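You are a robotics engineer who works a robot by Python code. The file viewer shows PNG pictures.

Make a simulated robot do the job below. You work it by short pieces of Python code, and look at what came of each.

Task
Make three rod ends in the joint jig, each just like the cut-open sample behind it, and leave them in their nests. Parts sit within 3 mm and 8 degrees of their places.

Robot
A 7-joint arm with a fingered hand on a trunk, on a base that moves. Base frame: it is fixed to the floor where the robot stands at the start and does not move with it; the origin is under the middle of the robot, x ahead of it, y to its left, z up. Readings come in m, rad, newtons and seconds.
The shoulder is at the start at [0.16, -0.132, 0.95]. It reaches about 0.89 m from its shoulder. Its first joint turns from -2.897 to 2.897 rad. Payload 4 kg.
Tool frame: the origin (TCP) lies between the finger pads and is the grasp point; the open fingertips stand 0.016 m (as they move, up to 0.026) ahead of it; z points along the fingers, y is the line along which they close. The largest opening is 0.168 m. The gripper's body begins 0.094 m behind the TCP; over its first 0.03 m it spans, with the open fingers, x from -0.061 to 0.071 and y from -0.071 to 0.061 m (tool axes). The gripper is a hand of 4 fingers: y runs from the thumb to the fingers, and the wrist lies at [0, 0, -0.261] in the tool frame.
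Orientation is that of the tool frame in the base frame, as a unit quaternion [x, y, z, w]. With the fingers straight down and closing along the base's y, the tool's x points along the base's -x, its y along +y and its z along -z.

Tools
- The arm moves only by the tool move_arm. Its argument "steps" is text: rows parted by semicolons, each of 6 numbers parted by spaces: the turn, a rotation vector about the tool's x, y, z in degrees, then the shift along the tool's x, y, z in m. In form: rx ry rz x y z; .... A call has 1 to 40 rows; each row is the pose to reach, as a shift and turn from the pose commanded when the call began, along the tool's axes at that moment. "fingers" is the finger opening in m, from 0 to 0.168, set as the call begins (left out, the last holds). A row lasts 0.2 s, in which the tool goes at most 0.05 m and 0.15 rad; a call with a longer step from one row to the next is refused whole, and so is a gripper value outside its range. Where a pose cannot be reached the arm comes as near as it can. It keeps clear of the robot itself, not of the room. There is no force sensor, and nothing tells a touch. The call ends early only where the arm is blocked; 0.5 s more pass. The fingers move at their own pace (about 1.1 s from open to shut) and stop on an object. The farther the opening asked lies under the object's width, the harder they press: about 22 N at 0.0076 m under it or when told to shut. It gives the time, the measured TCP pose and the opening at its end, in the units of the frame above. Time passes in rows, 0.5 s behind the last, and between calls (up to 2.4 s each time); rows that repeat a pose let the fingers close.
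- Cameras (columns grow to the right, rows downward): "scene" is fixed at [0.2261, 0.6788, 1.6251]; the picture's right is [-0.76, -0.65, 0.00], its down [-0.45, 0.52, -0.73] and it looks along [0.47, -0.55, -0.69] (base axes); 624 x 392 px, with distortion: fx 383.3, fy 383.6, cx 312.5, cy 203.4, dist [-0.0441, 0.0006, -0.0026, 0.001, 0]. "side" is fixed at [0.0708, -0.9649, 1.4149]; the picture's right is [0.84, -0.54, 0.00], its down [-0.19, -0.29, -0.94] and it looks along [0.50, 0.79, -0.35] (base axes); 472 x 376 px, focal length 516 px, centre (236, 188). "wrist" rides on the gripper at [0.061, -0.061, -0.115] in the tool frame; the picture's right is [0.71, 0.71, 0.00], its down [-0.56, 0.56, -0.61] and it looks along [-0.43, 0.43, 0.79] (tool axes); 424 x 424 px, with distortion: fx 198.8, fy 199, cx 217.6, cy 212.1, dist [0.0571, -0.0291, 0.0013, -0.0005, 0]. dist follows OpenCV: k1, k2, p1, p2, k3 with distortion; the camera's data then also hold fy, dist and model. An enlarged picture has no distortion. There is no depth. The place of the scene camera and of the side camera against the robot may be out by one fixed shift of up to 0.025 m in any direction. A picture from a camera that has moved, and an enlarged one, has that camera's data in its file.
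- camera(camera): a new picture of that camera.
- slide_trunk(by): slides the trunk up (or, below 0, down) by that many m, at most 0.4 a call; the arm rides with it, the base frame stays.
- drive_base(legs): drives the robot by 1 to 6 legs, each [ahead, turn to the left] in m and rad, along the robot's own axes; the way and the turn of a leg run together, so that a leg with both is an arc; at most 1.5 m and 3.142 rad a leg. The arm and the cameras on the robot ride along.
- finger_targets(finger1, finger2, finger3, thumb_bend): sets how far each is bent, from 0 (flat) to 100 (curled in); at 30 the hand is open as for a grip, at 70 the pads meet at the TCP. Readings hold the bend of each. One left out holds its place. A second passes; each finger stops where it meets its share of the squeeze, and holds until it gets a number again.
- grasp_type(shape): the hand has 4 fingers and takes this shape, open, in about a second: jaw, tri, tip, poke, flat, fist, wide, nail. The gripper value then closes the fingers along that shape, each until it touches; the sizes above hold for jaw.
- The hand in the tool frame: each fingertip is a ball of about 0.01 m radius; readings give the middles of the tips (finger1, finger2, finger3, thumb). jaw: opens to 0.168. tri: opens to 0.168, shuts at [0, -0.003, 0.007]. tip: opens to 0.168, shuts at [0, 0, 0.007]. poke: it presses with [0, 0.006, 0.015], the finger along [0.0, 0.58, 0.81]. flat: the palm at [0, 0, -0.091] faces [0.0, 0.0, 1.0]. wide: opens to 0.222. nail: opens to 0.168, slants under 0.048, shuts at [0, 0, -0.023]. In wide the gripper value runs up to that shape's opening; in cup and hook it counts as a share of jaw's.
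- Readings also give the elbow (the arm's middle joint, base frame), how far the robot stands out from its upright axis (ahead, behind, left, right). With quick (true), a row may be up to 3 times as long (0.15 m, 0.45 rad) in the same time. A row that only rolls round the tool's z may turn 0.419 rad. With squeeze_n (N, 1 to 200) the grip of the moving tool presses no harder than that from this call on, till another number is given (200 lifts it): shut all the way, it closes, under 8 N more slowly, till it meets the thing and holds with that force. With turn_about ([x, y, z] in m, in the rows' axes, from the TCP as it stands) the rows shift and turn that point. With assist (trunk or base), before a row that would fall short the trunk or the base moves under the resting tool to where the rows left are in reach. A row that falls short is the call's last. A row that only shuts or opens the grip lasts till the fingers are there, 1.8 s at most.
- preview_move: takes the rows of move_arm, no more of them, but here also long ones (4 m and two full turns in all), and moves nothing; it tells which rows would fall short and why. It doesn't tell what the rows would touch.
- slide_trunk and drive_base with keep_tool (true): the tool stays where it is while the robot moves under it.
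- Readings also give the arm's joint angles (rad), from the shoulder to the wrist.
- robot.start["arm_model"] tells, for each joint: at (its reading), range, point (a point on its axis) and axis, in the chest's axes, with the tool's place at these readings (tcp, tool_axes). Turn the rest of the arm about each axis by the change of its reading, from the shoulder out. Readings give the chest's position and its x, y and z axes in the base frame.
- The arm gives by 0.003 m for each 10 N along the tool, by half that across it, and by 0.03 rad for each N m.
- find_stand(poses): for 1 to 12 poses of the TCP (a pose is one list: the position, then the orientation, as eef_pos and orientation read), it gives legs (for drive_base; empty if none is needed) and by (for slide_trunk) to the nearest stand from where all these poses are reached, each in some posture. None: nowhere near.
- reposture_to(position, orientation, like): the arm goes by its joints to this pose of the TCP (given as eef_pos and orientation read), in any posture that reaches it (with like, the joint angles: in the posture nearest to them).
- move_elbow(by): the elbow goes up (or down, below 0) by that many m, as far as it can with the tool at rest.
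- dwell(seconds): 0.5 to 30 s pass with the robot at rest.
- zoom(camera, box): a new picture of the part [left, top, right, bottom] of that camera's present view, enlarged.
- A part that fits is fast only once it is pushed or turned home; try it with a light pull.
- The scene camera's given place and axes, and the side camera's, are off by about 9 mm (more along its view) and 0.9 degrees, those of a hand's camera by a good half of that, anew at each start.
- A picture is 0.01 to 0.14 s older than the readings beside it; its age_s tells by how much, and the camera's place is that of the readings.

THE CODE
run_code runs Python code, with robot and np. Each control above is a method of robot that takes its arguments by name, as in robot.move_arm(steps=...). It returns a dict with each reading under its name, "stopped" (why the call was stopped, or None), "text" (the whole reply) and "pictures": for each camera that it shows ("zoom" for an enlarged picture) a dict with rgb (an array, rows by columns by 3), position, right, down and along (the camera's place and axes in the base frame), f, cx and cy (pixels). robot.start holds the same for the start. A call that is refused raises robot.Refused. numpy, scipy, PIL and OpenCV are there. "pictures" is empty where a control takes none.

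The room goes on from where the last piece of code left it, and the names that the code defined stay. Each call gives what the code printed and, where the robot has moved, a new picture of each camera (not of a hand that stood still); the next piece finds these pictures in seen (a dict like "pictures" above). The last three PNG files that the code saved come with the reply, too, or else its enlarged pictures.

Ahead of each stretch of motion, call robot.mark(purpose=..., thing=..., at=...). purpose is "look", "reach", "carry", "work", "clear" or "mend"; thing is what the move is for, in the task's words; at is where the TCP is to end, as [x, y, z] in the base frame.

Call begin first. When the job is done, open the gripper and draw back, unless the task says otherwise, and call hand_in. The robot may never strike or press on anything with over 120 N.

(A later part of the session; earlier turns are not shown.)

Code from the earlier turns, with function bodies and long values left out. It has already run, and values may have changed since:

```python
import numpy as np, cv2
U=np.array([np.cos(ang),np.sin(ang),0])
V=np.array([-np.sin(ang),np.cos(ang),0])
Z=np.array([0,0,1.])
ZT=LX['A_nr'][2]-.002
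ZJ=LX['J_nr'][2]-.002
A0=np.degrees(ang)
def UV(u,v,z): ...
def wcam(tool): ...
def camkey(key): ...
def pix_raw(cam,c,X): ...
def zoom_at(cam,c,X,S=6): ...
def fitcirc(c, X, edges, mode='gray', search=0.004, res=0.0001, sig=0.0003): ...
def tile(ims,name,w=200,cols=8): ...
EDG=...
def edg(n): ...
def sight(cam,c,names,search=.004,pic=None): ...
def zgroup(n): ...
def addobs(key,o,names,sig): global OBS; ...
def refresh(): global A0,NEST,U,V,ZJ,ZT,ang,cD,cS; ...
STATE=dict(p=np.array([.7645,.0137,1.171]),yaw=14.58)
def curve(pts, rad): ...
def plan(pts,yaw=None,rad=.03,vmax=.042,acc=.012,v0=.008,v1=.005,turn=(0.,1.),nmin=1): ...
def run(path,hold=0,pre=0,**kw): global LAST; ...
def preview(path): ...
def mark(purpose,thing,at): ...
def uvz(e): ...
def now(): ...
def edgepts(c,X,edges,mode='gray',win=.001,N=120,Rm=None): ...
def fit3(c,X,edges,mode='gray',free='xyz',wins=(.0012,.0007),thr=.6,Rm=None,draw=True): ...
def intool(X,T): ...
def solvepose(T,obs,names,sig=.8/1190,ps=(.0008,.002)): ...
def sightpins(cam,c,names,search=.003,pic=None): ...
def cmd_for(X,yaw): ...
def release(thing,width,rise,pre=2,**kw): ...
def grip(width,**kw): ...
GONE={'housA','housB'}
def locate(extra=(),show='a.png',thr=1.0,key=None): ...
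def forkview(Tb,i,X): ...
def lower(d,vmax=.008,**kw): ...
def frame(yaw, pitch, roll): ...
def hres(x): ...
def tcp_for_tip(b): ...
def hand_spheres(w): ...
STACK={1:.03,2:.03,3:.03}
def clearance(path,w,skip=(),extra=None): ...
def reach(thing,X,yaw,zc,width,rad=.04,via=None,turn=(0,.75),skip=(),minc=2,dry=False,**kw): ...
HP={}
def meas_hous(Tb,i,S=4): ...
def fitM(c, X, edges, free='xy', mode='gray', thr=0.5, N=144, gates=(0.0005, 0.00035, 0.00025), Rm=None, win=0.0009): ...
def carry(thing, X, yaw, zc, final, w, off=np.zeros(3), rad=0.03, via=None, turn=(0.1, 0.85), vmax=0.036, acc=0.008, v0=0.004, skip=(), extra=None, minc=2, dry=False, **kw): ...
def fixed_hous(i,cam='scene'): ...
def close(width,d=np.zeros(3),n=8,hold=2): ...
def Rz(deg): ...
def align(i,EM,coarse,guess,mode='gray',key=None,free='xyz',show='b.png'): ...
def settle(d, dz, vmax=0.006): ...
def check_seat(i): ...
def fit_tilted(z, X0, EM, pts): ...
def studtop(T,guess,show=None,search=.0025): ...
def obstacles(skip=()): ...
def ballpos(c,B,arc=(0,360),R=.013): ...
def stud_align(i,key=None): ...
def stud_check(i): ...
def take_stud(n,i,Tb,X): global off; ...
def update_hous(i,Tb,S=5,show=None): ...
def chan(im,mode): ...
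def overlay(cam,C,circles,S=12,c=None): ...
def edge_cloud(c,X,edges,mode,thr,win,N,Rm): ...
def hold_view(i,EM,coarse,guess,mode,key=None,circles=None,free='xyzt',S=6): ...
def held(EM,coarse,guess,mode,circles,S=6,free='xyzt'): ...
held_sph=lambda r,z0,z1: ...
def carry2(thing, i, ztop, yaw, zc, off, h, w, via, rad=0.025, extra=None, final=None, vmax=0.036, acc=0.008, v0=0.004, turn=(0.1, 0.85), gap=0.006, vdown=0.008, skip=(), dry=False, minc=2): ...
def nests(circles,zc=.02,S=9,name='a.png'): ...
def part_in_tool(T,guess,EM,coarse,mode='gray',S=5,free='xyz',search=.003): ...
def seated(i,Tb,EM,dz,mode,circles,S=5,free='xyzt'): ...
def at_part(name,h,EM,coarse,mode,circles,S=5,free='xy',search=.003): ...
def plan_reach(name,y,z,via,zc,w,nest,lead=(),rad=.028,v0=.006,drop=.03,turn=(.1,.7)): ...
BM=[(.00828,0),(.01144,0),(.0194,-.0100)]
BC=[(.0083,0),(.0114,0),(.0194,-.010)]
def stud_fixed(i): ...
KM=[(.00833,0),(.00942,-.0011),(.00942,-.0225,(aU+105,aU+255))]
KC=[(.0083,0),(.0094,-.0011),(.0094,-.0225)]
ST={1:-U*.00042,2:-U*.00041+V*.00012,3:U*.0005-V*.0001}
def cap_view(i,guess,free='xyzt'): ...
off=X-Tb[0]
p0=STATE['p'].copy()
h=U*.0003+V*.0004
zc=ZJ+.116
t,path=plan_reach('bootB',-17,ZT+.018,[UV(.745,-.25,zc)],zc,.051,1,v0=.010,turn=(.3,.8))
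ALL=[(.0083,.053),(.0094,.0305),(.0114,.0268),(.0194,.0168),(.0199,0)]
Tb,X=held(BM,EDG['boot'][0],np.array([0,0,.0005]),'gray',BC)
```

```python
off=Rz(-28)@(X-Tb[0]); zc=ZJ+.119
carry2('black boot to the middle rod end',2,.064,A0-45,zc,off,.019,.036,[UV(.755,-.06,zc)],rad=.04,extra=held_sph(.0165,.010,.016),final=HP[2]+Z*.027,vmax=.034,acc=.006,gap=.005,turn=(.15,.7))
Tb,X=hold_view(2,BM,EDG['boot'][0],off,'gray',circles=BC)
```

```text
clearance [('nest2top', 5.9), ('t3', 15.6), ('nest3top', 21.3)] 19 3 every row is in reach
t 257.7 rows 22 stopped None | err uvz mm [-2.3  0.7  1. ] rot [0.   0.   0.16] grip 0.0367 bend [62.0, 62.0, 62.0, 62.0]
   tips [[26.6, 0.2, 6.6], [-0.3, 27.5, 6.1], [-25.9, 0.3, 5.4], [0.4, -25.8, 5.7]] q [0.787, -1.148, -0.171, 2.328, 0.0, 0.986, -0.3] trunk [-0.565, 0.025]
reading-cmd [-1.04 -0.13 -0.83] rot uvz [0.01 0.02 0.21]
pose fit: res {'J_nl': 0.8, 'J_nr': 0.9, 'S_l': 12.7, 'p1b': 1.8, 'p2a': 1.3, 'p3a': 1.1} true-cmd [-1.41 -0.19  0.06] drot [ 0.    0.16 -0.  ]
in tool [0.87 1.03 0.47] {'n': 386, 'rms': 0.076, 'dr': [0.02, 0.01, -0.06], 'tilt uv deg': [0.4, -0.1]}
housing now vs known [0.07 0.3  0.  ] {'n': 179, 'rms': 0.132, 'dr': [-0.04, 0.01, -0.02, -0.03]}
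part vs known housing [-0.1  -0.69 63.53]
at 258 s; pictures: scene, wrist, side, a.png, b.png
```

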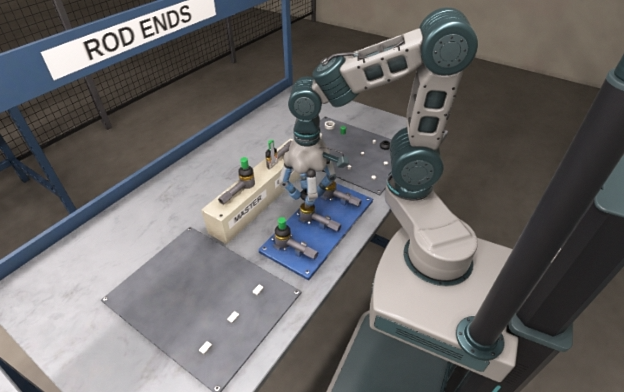

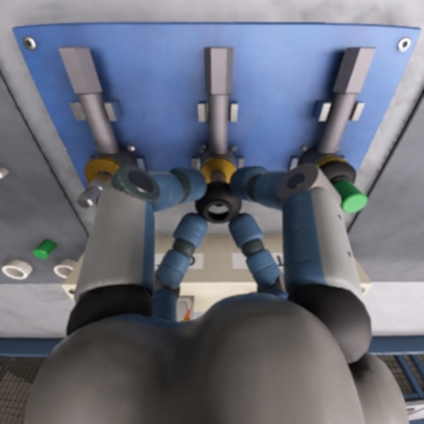

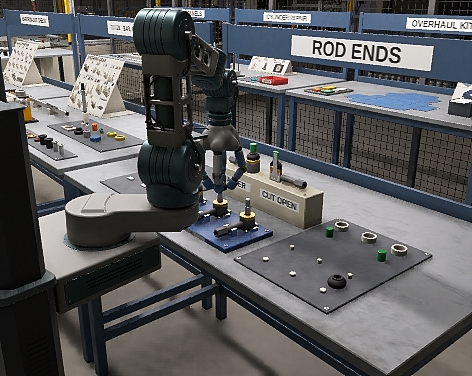

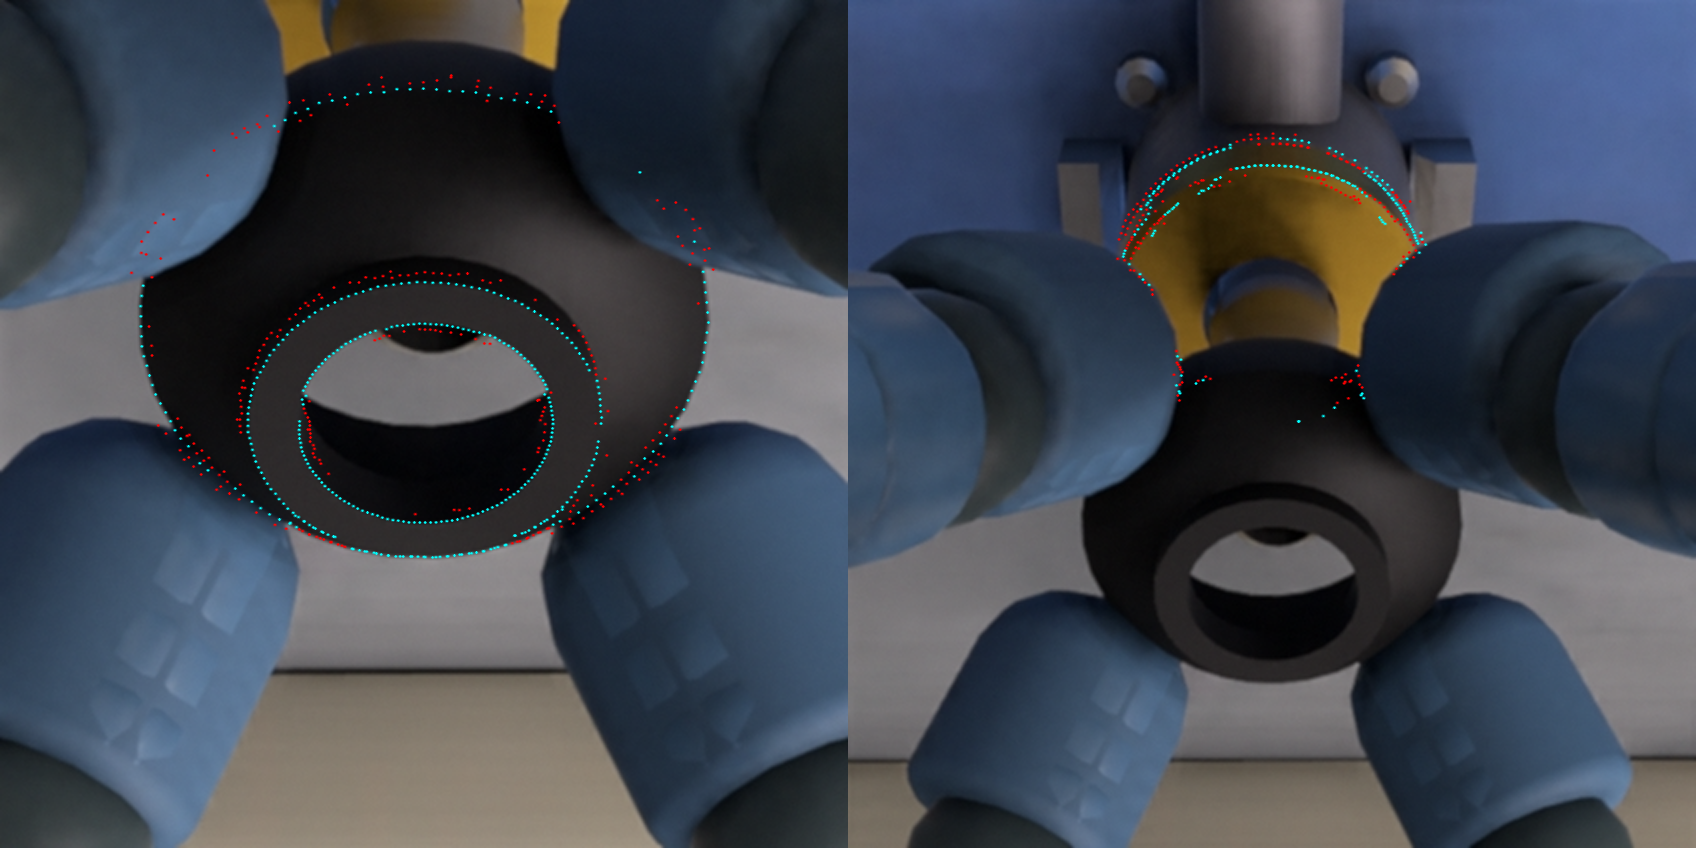

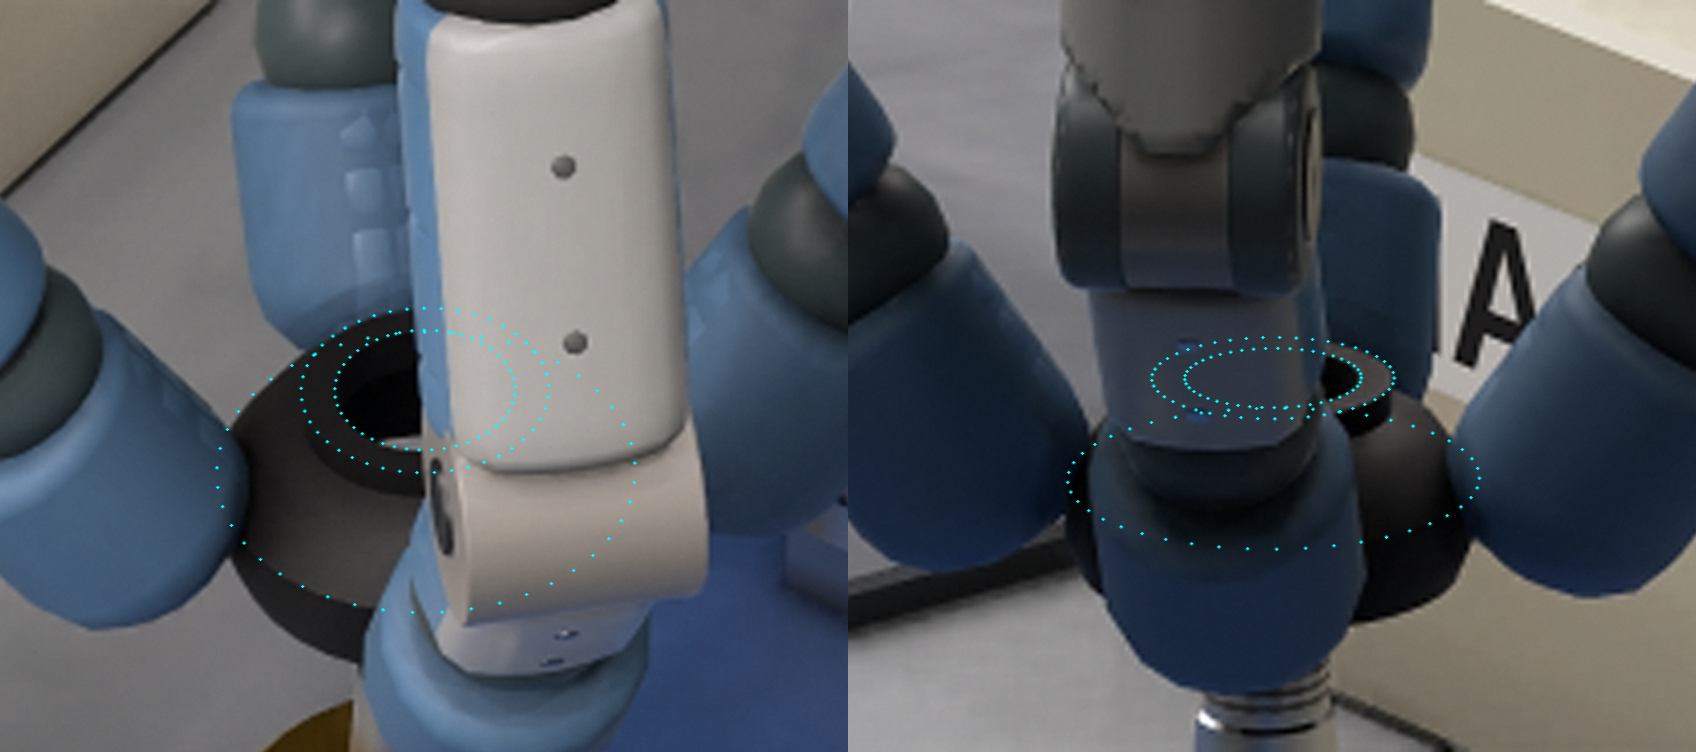

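```python
off=X-Tb[0]
p0=STATE['p'].copy(); h=V*.0003
run([(p0+h-Z*d*1e-3,STATE['yaw']) for d in(3,8.5,15,21.5,27.5,32.3,35.7,37.5)])
Tb,X=hold_view(2,BM,EDG['boot'][0],off,'gray',circles=BC)
e=uvz(X-HP[2])
if np.hypot(e[0],e[1])<1 and e[2]<27.6:
    release('black boot on the middle rod end',.051,.022,pre=2)
    Tb=locate(show=None); X=seated(2,Tb,BM,.027,'gray',BC)
    S2,im=studtop(Tb,HP[2]+Z*.0497-Tb[0]); print('stud top vs housing',uvz(S2-HP[2]))
```

```text
t 259.8 rows 8 stopped None | err uvz mm [-0.3  0.7  0.9] rot [ 0.11 -0.04  0.16] grip 0.0365 bend [62.0, 62.0, 62.0, 62.0]
   tips [[26.6, 0.2, 6.6], [-0.3, 27.5, 6.1], [-25.9, 0.3, 5.4], [0.4, -25.8, 5.7]] q [0.778, -1.138, -0.089, 2.396, 0.0, 0.836, -0.302] trunk [-0.565, 0.025]
reading-cmd [1.26 0.35 1.54] rot uvz [ 0.02 -0.03  0.23]
pose fit: res {'S_l': 0.1, 'p2a': 0.2, 'p3a': 0.3} true-cmd [-0.92  0.45  0.49] drot [ 0.    0.02 -0.01]
in tool [0.8  1.03 0.79] {'n': 369, 'rms': 0.083, 'dr': [0.0, 0.01, -0.03], 'tilt uv deg': [-0.5, -0.1]}
housing now vs known [ 0.4  -0.16  0.  ] {'n': 180, 'rms': 0.118, 'dr': [0.08, -0.06, -0.04, 0.03]}
part vs known housing [ 0.32  0.26 26.78]
t 261.6 rows 4 stopped None | err uvz mm [-0.7  0.1  1. ] rot [ 0.11 -0.04  0.16] grip 0.053 bend [58.0, 58.0, 58.0, 57.0]
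   tips [[35.0, 0.1, 6.5], [0.2, 33.9, 6.0], [-35.5, 0.2, 5.3], [1.4, -34.4, 6.6]] q [0.778, -1.136, -0.141, 2.358, 0.0, 0.925, -0.304] trunk [-0.565, 0.025]
reading-cmd [-0.2  -1.47  0.83] rot uvz [-0.03 -0.02  0.3 ]
pose fit: res {'J_nl': 0.6, 'J_nr': 0.7, 'S_l': 0.5, 'p1b': 1.4, 'p2a': 0.3, 'p3a': 1.5} true-cmd [-0.28 -0.19  0.33] drot [-0.   -0.01 -0.08]
part vs housing [ 0.27  0.31 26.83] {'n': 377, 'rms': 0.079, 'dr': [0.0, 0.04, -0.03], 'tilt uv deg': [-0.0, -0.1]}
stud top in tool [-0.52  1.78  1.86] {'n': 64, 'rms': 0.091, 'dr': [0.04]}
stud top vs housing [-0.37  0.36 49.7 ]
at 262 s; pictures: scene, wrist, side, a.png, b.png
```

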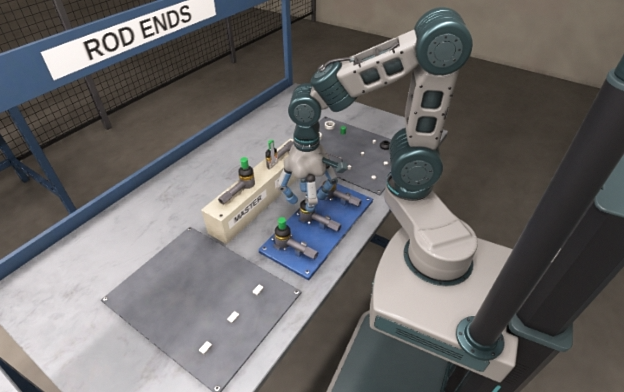

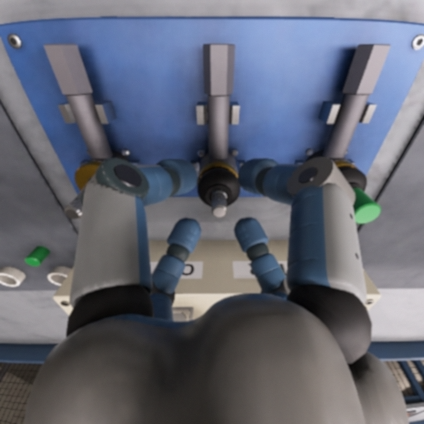

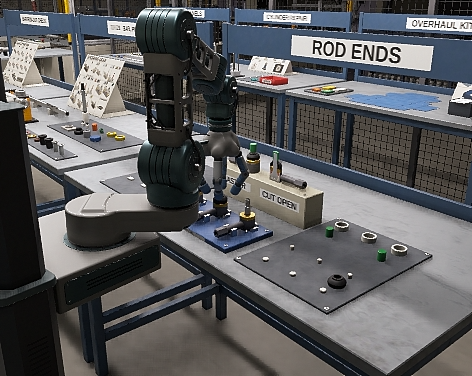

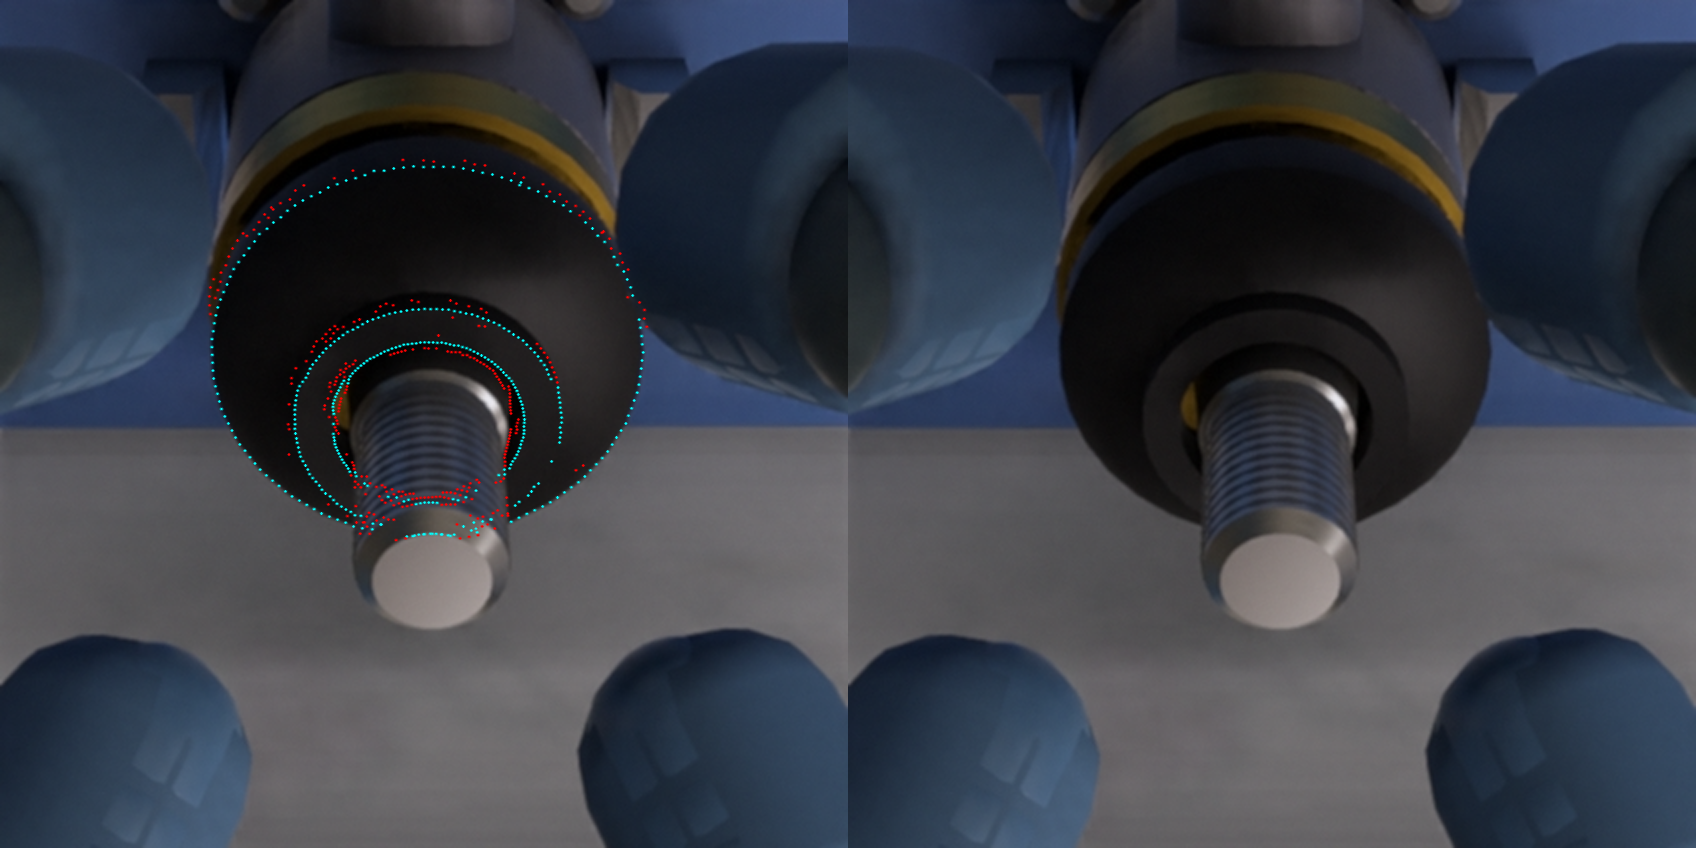

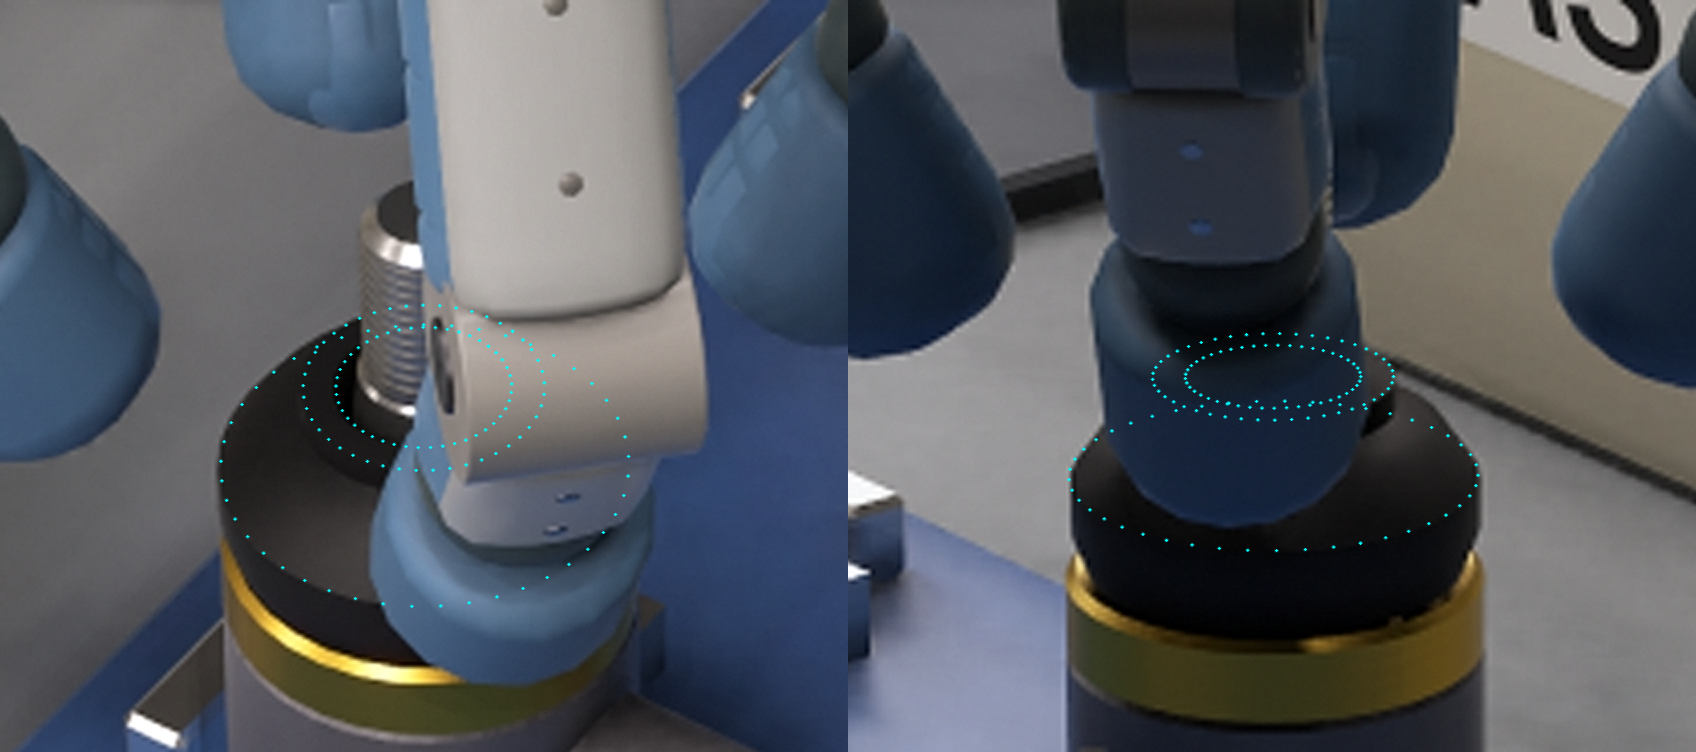

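```python
ST[2]=-U*.0004+V*.00025
zc=ZJ+.114
t,path=plan_reach('bootC',-45,ZT+.018,[UV(.70,-.27,zc)],zc,.051,2,v0=.012,turn=(.3,.8))
mark('reach','black boot',t); run(path)
Tb,X=at_part('bootC',.019,BM,EDG['boot'][0],'gray',BC)
```

```text
every row is in reach 17 [('w3', 14.3), ('t3', 14.5), ('nest3top', 17.8)]
[('nest2', 10.9), ('nest2top', 13.8), ('w3', 14.3)]
t 265.5 rows 17 stopped None | err uvz mm [-1.   2.   0.2] rot [ 0.07 -0.15  0.16] grip 0.0516 bend [58.0, 58.0, 58.0, 58.0]
   tips [[35.0, 0.1, 6.5], [0.3, 33.8, 5.6], [-35.5, 0.2, 5.3], [1.4, -34.4, 6.6]] q [1.449, -0.606, 0.435, 1.892, 0.002, 0.815, -1.506] trunk [-0.565, 0.025]
reading-cmd [-1.56  1.51  1.41] rot uvz [-0.15 -0.    0.23]
pose fit: res {'B_nr': 0.0, 'bootC': 0.1} true-cmd [-1.5   1.44  0.62] drot [ 0.   -0.   -0.01]
in tool [ 0.32 -0.93  0.68] {'n': 407, 'rms': 0.071, 'dr': [-0.02, 0.05, -0.01]}
part vs known [ 0.02 -0.09  0.  ] | part - TCP uvz [ 0.32 -0.93  0.68] TCP over tray 18.3
at 265 s; pictures: scene, wrist, side, a.png, b.png
```

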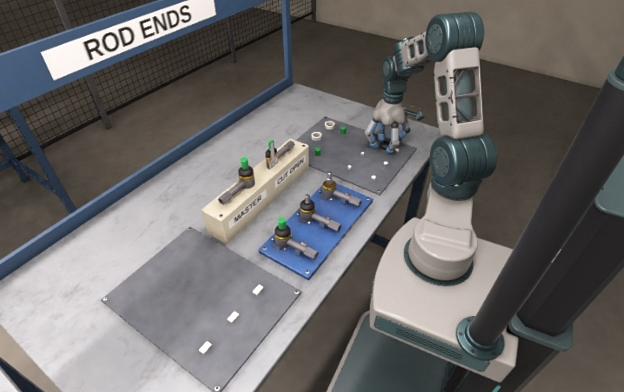

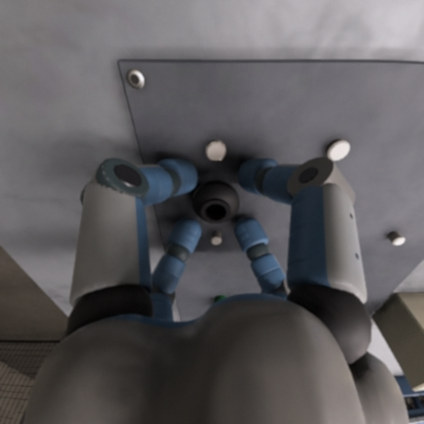

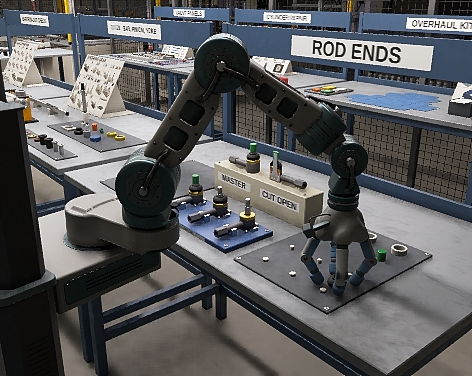

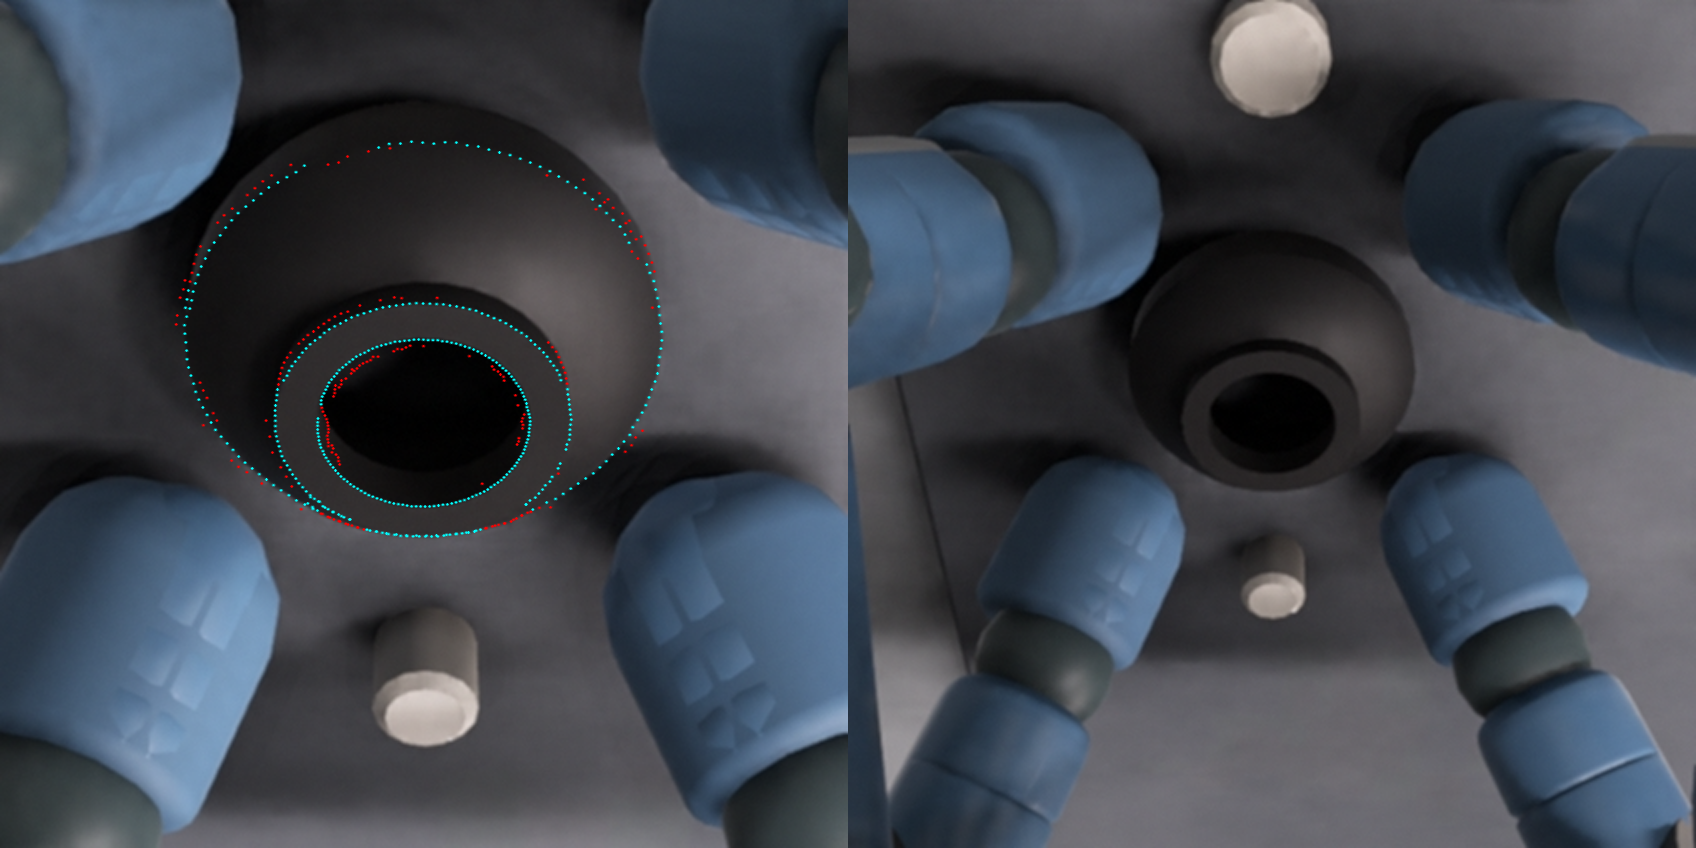

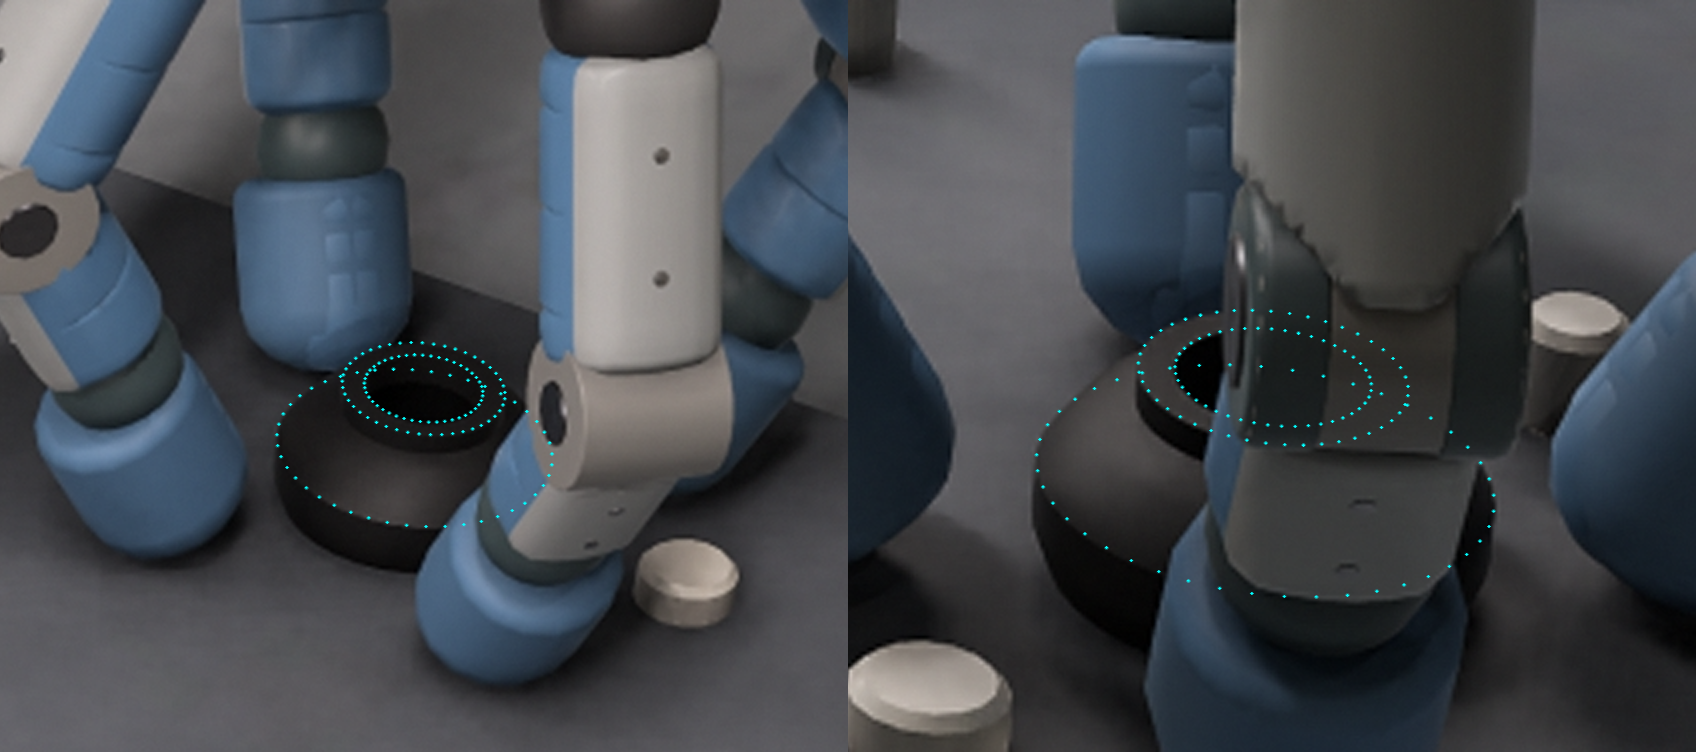

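```python
close(.028,-V*.0009-Z*.0022,n=4,hold=3)
GONE.add('bootC')
mark('carry','black boot to the right rod end',HP[3]+Z*.026)
run(plan([STATE['p']+Z*.014],vmax=.005,acc=.002,v0=.002,v1=.004))
Tb,X=held(BM,EDG['boot'][0],np.array([0,0,.0005]),'gray',BC)
```

```text
t 266.4 rows 4 stopped None | err uvz mm [-1.5 -0.4  1.3] rot [-0.33  0.11  0.16] grip 0.045 bend [62.0, 62.0, 62.0, 59.0]
   tips [[28.0, 0.3, 4.8], [0.5, 26.0, 4.1], [-26.7, 0.2, 4.6], [-0.6, -28.8, 5.2]] q [1.449, -0.604, 0.44, 1.887, 0.007, 0.813, -1.511] trunk [-0.565, 0.025]
t 267.7 rows 4 stopped None | err uvz mm [-1.7  1.1 -1.3] rot [-0.11  0.04  0.16] grip 0.0401 bend [62.0, 63.0, 62.0, 61.0]
   tips [[27.0, 0.4, 6.1], [-0.6, 25.3, 5.3], [-26.7, 0.2, 4.6], [-0.2, -27.4, 6.0]] q [1.447, -0.599, 0.414, 1.88, 0.002, 0.848, -1.51] trunk [-0.565, 0.025]
reading-cmd [-0.21  0.46 -1.6 ] rot uvz [-0.05 -0.06  0.24]
pose fit: res {'B_nr': 0.0} true-cmd [-1.06  0.72 -1.43] drot [-0.  0.  0.]
in tool [-0.56  0.01  1.01] {'n': 371, 'rms': 0.08, 'dr': [0.02, 0.01, -0.03], 'tilt uv deg': [-1.3, -1.4]}
part over tray 29.1
at 268 s; pictures: scene, wrist, side, a.png, b.png
```

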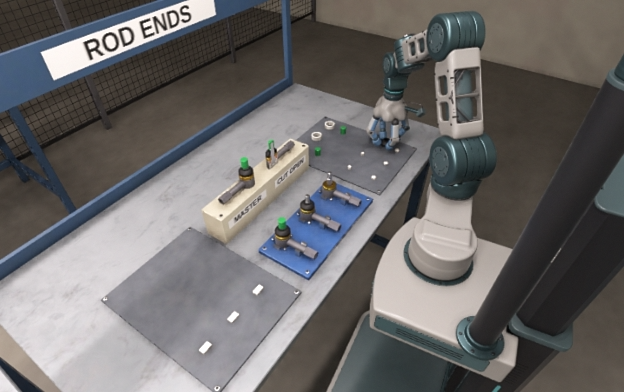

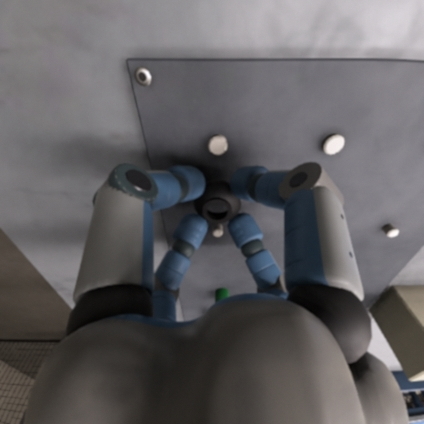

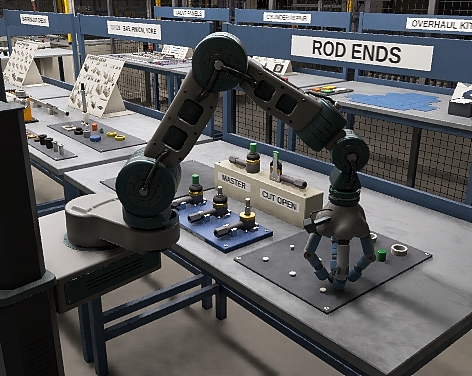

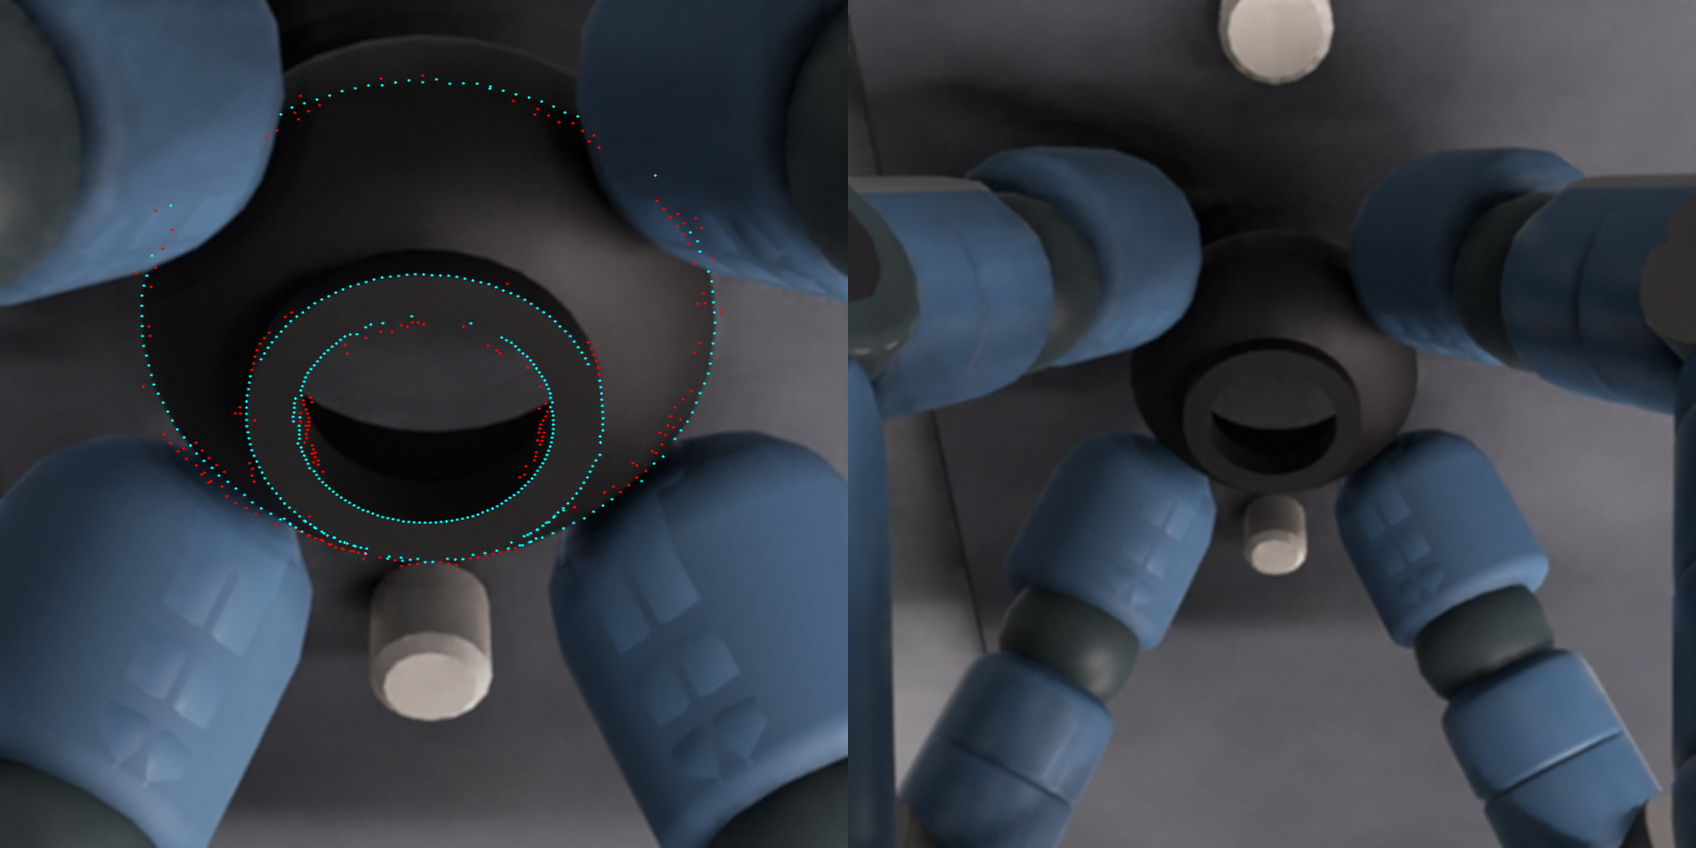

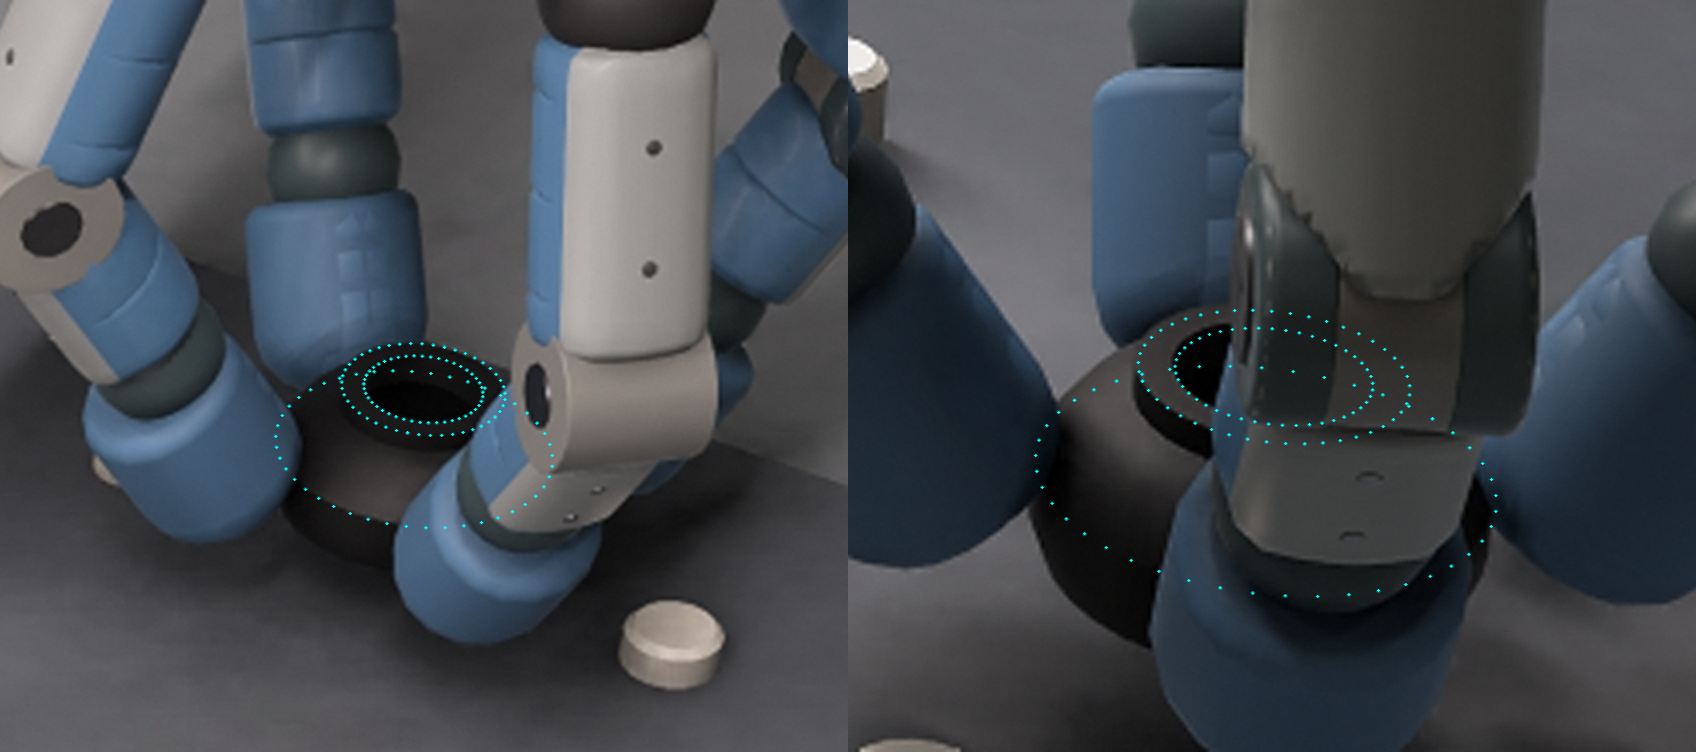

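```python
off=X-Tb[0]; zc=ZJ+.119
carry2('black boot to the right rod end',3,.064,A0-45,zc,off,.019,.036,[],rad=.04,extra=held_sph(.0165,.010,.016),final=HP[3]+Z*.027,vmax=.032,acc=.006,gap=.005)
Tb,X=hold_view(3,BM,EDG['boot'][0],off,'gray',circles=BC)
```

```text
clearance [('nest3top', 5.2), ('t3', 16.8), ('w3', 18.9)] 17 3 every row is in reach
t 272.2 rows 20 stopped None | err uvz mm [-1.3  2.2  0.4] rot [-0.11  0.04  0.27] grip 0.0404 bend [62.0, 63.0, 62.0, 61.0]
   tips [[27.0, 0.4, 6.1], [-0.6, 25.3, 5.3], [-26.7, 0.2, 4.6], [-1.4, -27.2, 5.2]] q [1.012, -1.028, -0.168, 2.327, 0.002, 0.983, -0.646] trunk [-0.565, 0.025]
reading-cmd [-0.86  2.37  0.38] rot uvz [-0.    0.09  0.26]
pose fit: res {'J_nr': 0.5, 'B_nl': 0.3, 'p1b': 0.5, 'p2b': 0.5, 'p3a': 0.5, 'p3b': 1.6} true-cmd [-1.4   1.81 -0.19] drot [-0.11  0.03 -0.  ]
in tool [-0.25  0.16  0.95] {'n': 399, 'rms': 0.089, 'dr': [0.01, 0.02, -0.05], 'tilt uv deg': [-1.1, -0.6]}
housing now vs known [-0.01  0.17  0.  ] {'n': 201, 'rms': 0.133, 'dr': [0.06, -0.04, -0.03, 0.01]}
part vs known housing [-0.1   1.46 63.45]
at 272 s; pictures: scene, wrist, side, a.png, b.png
```

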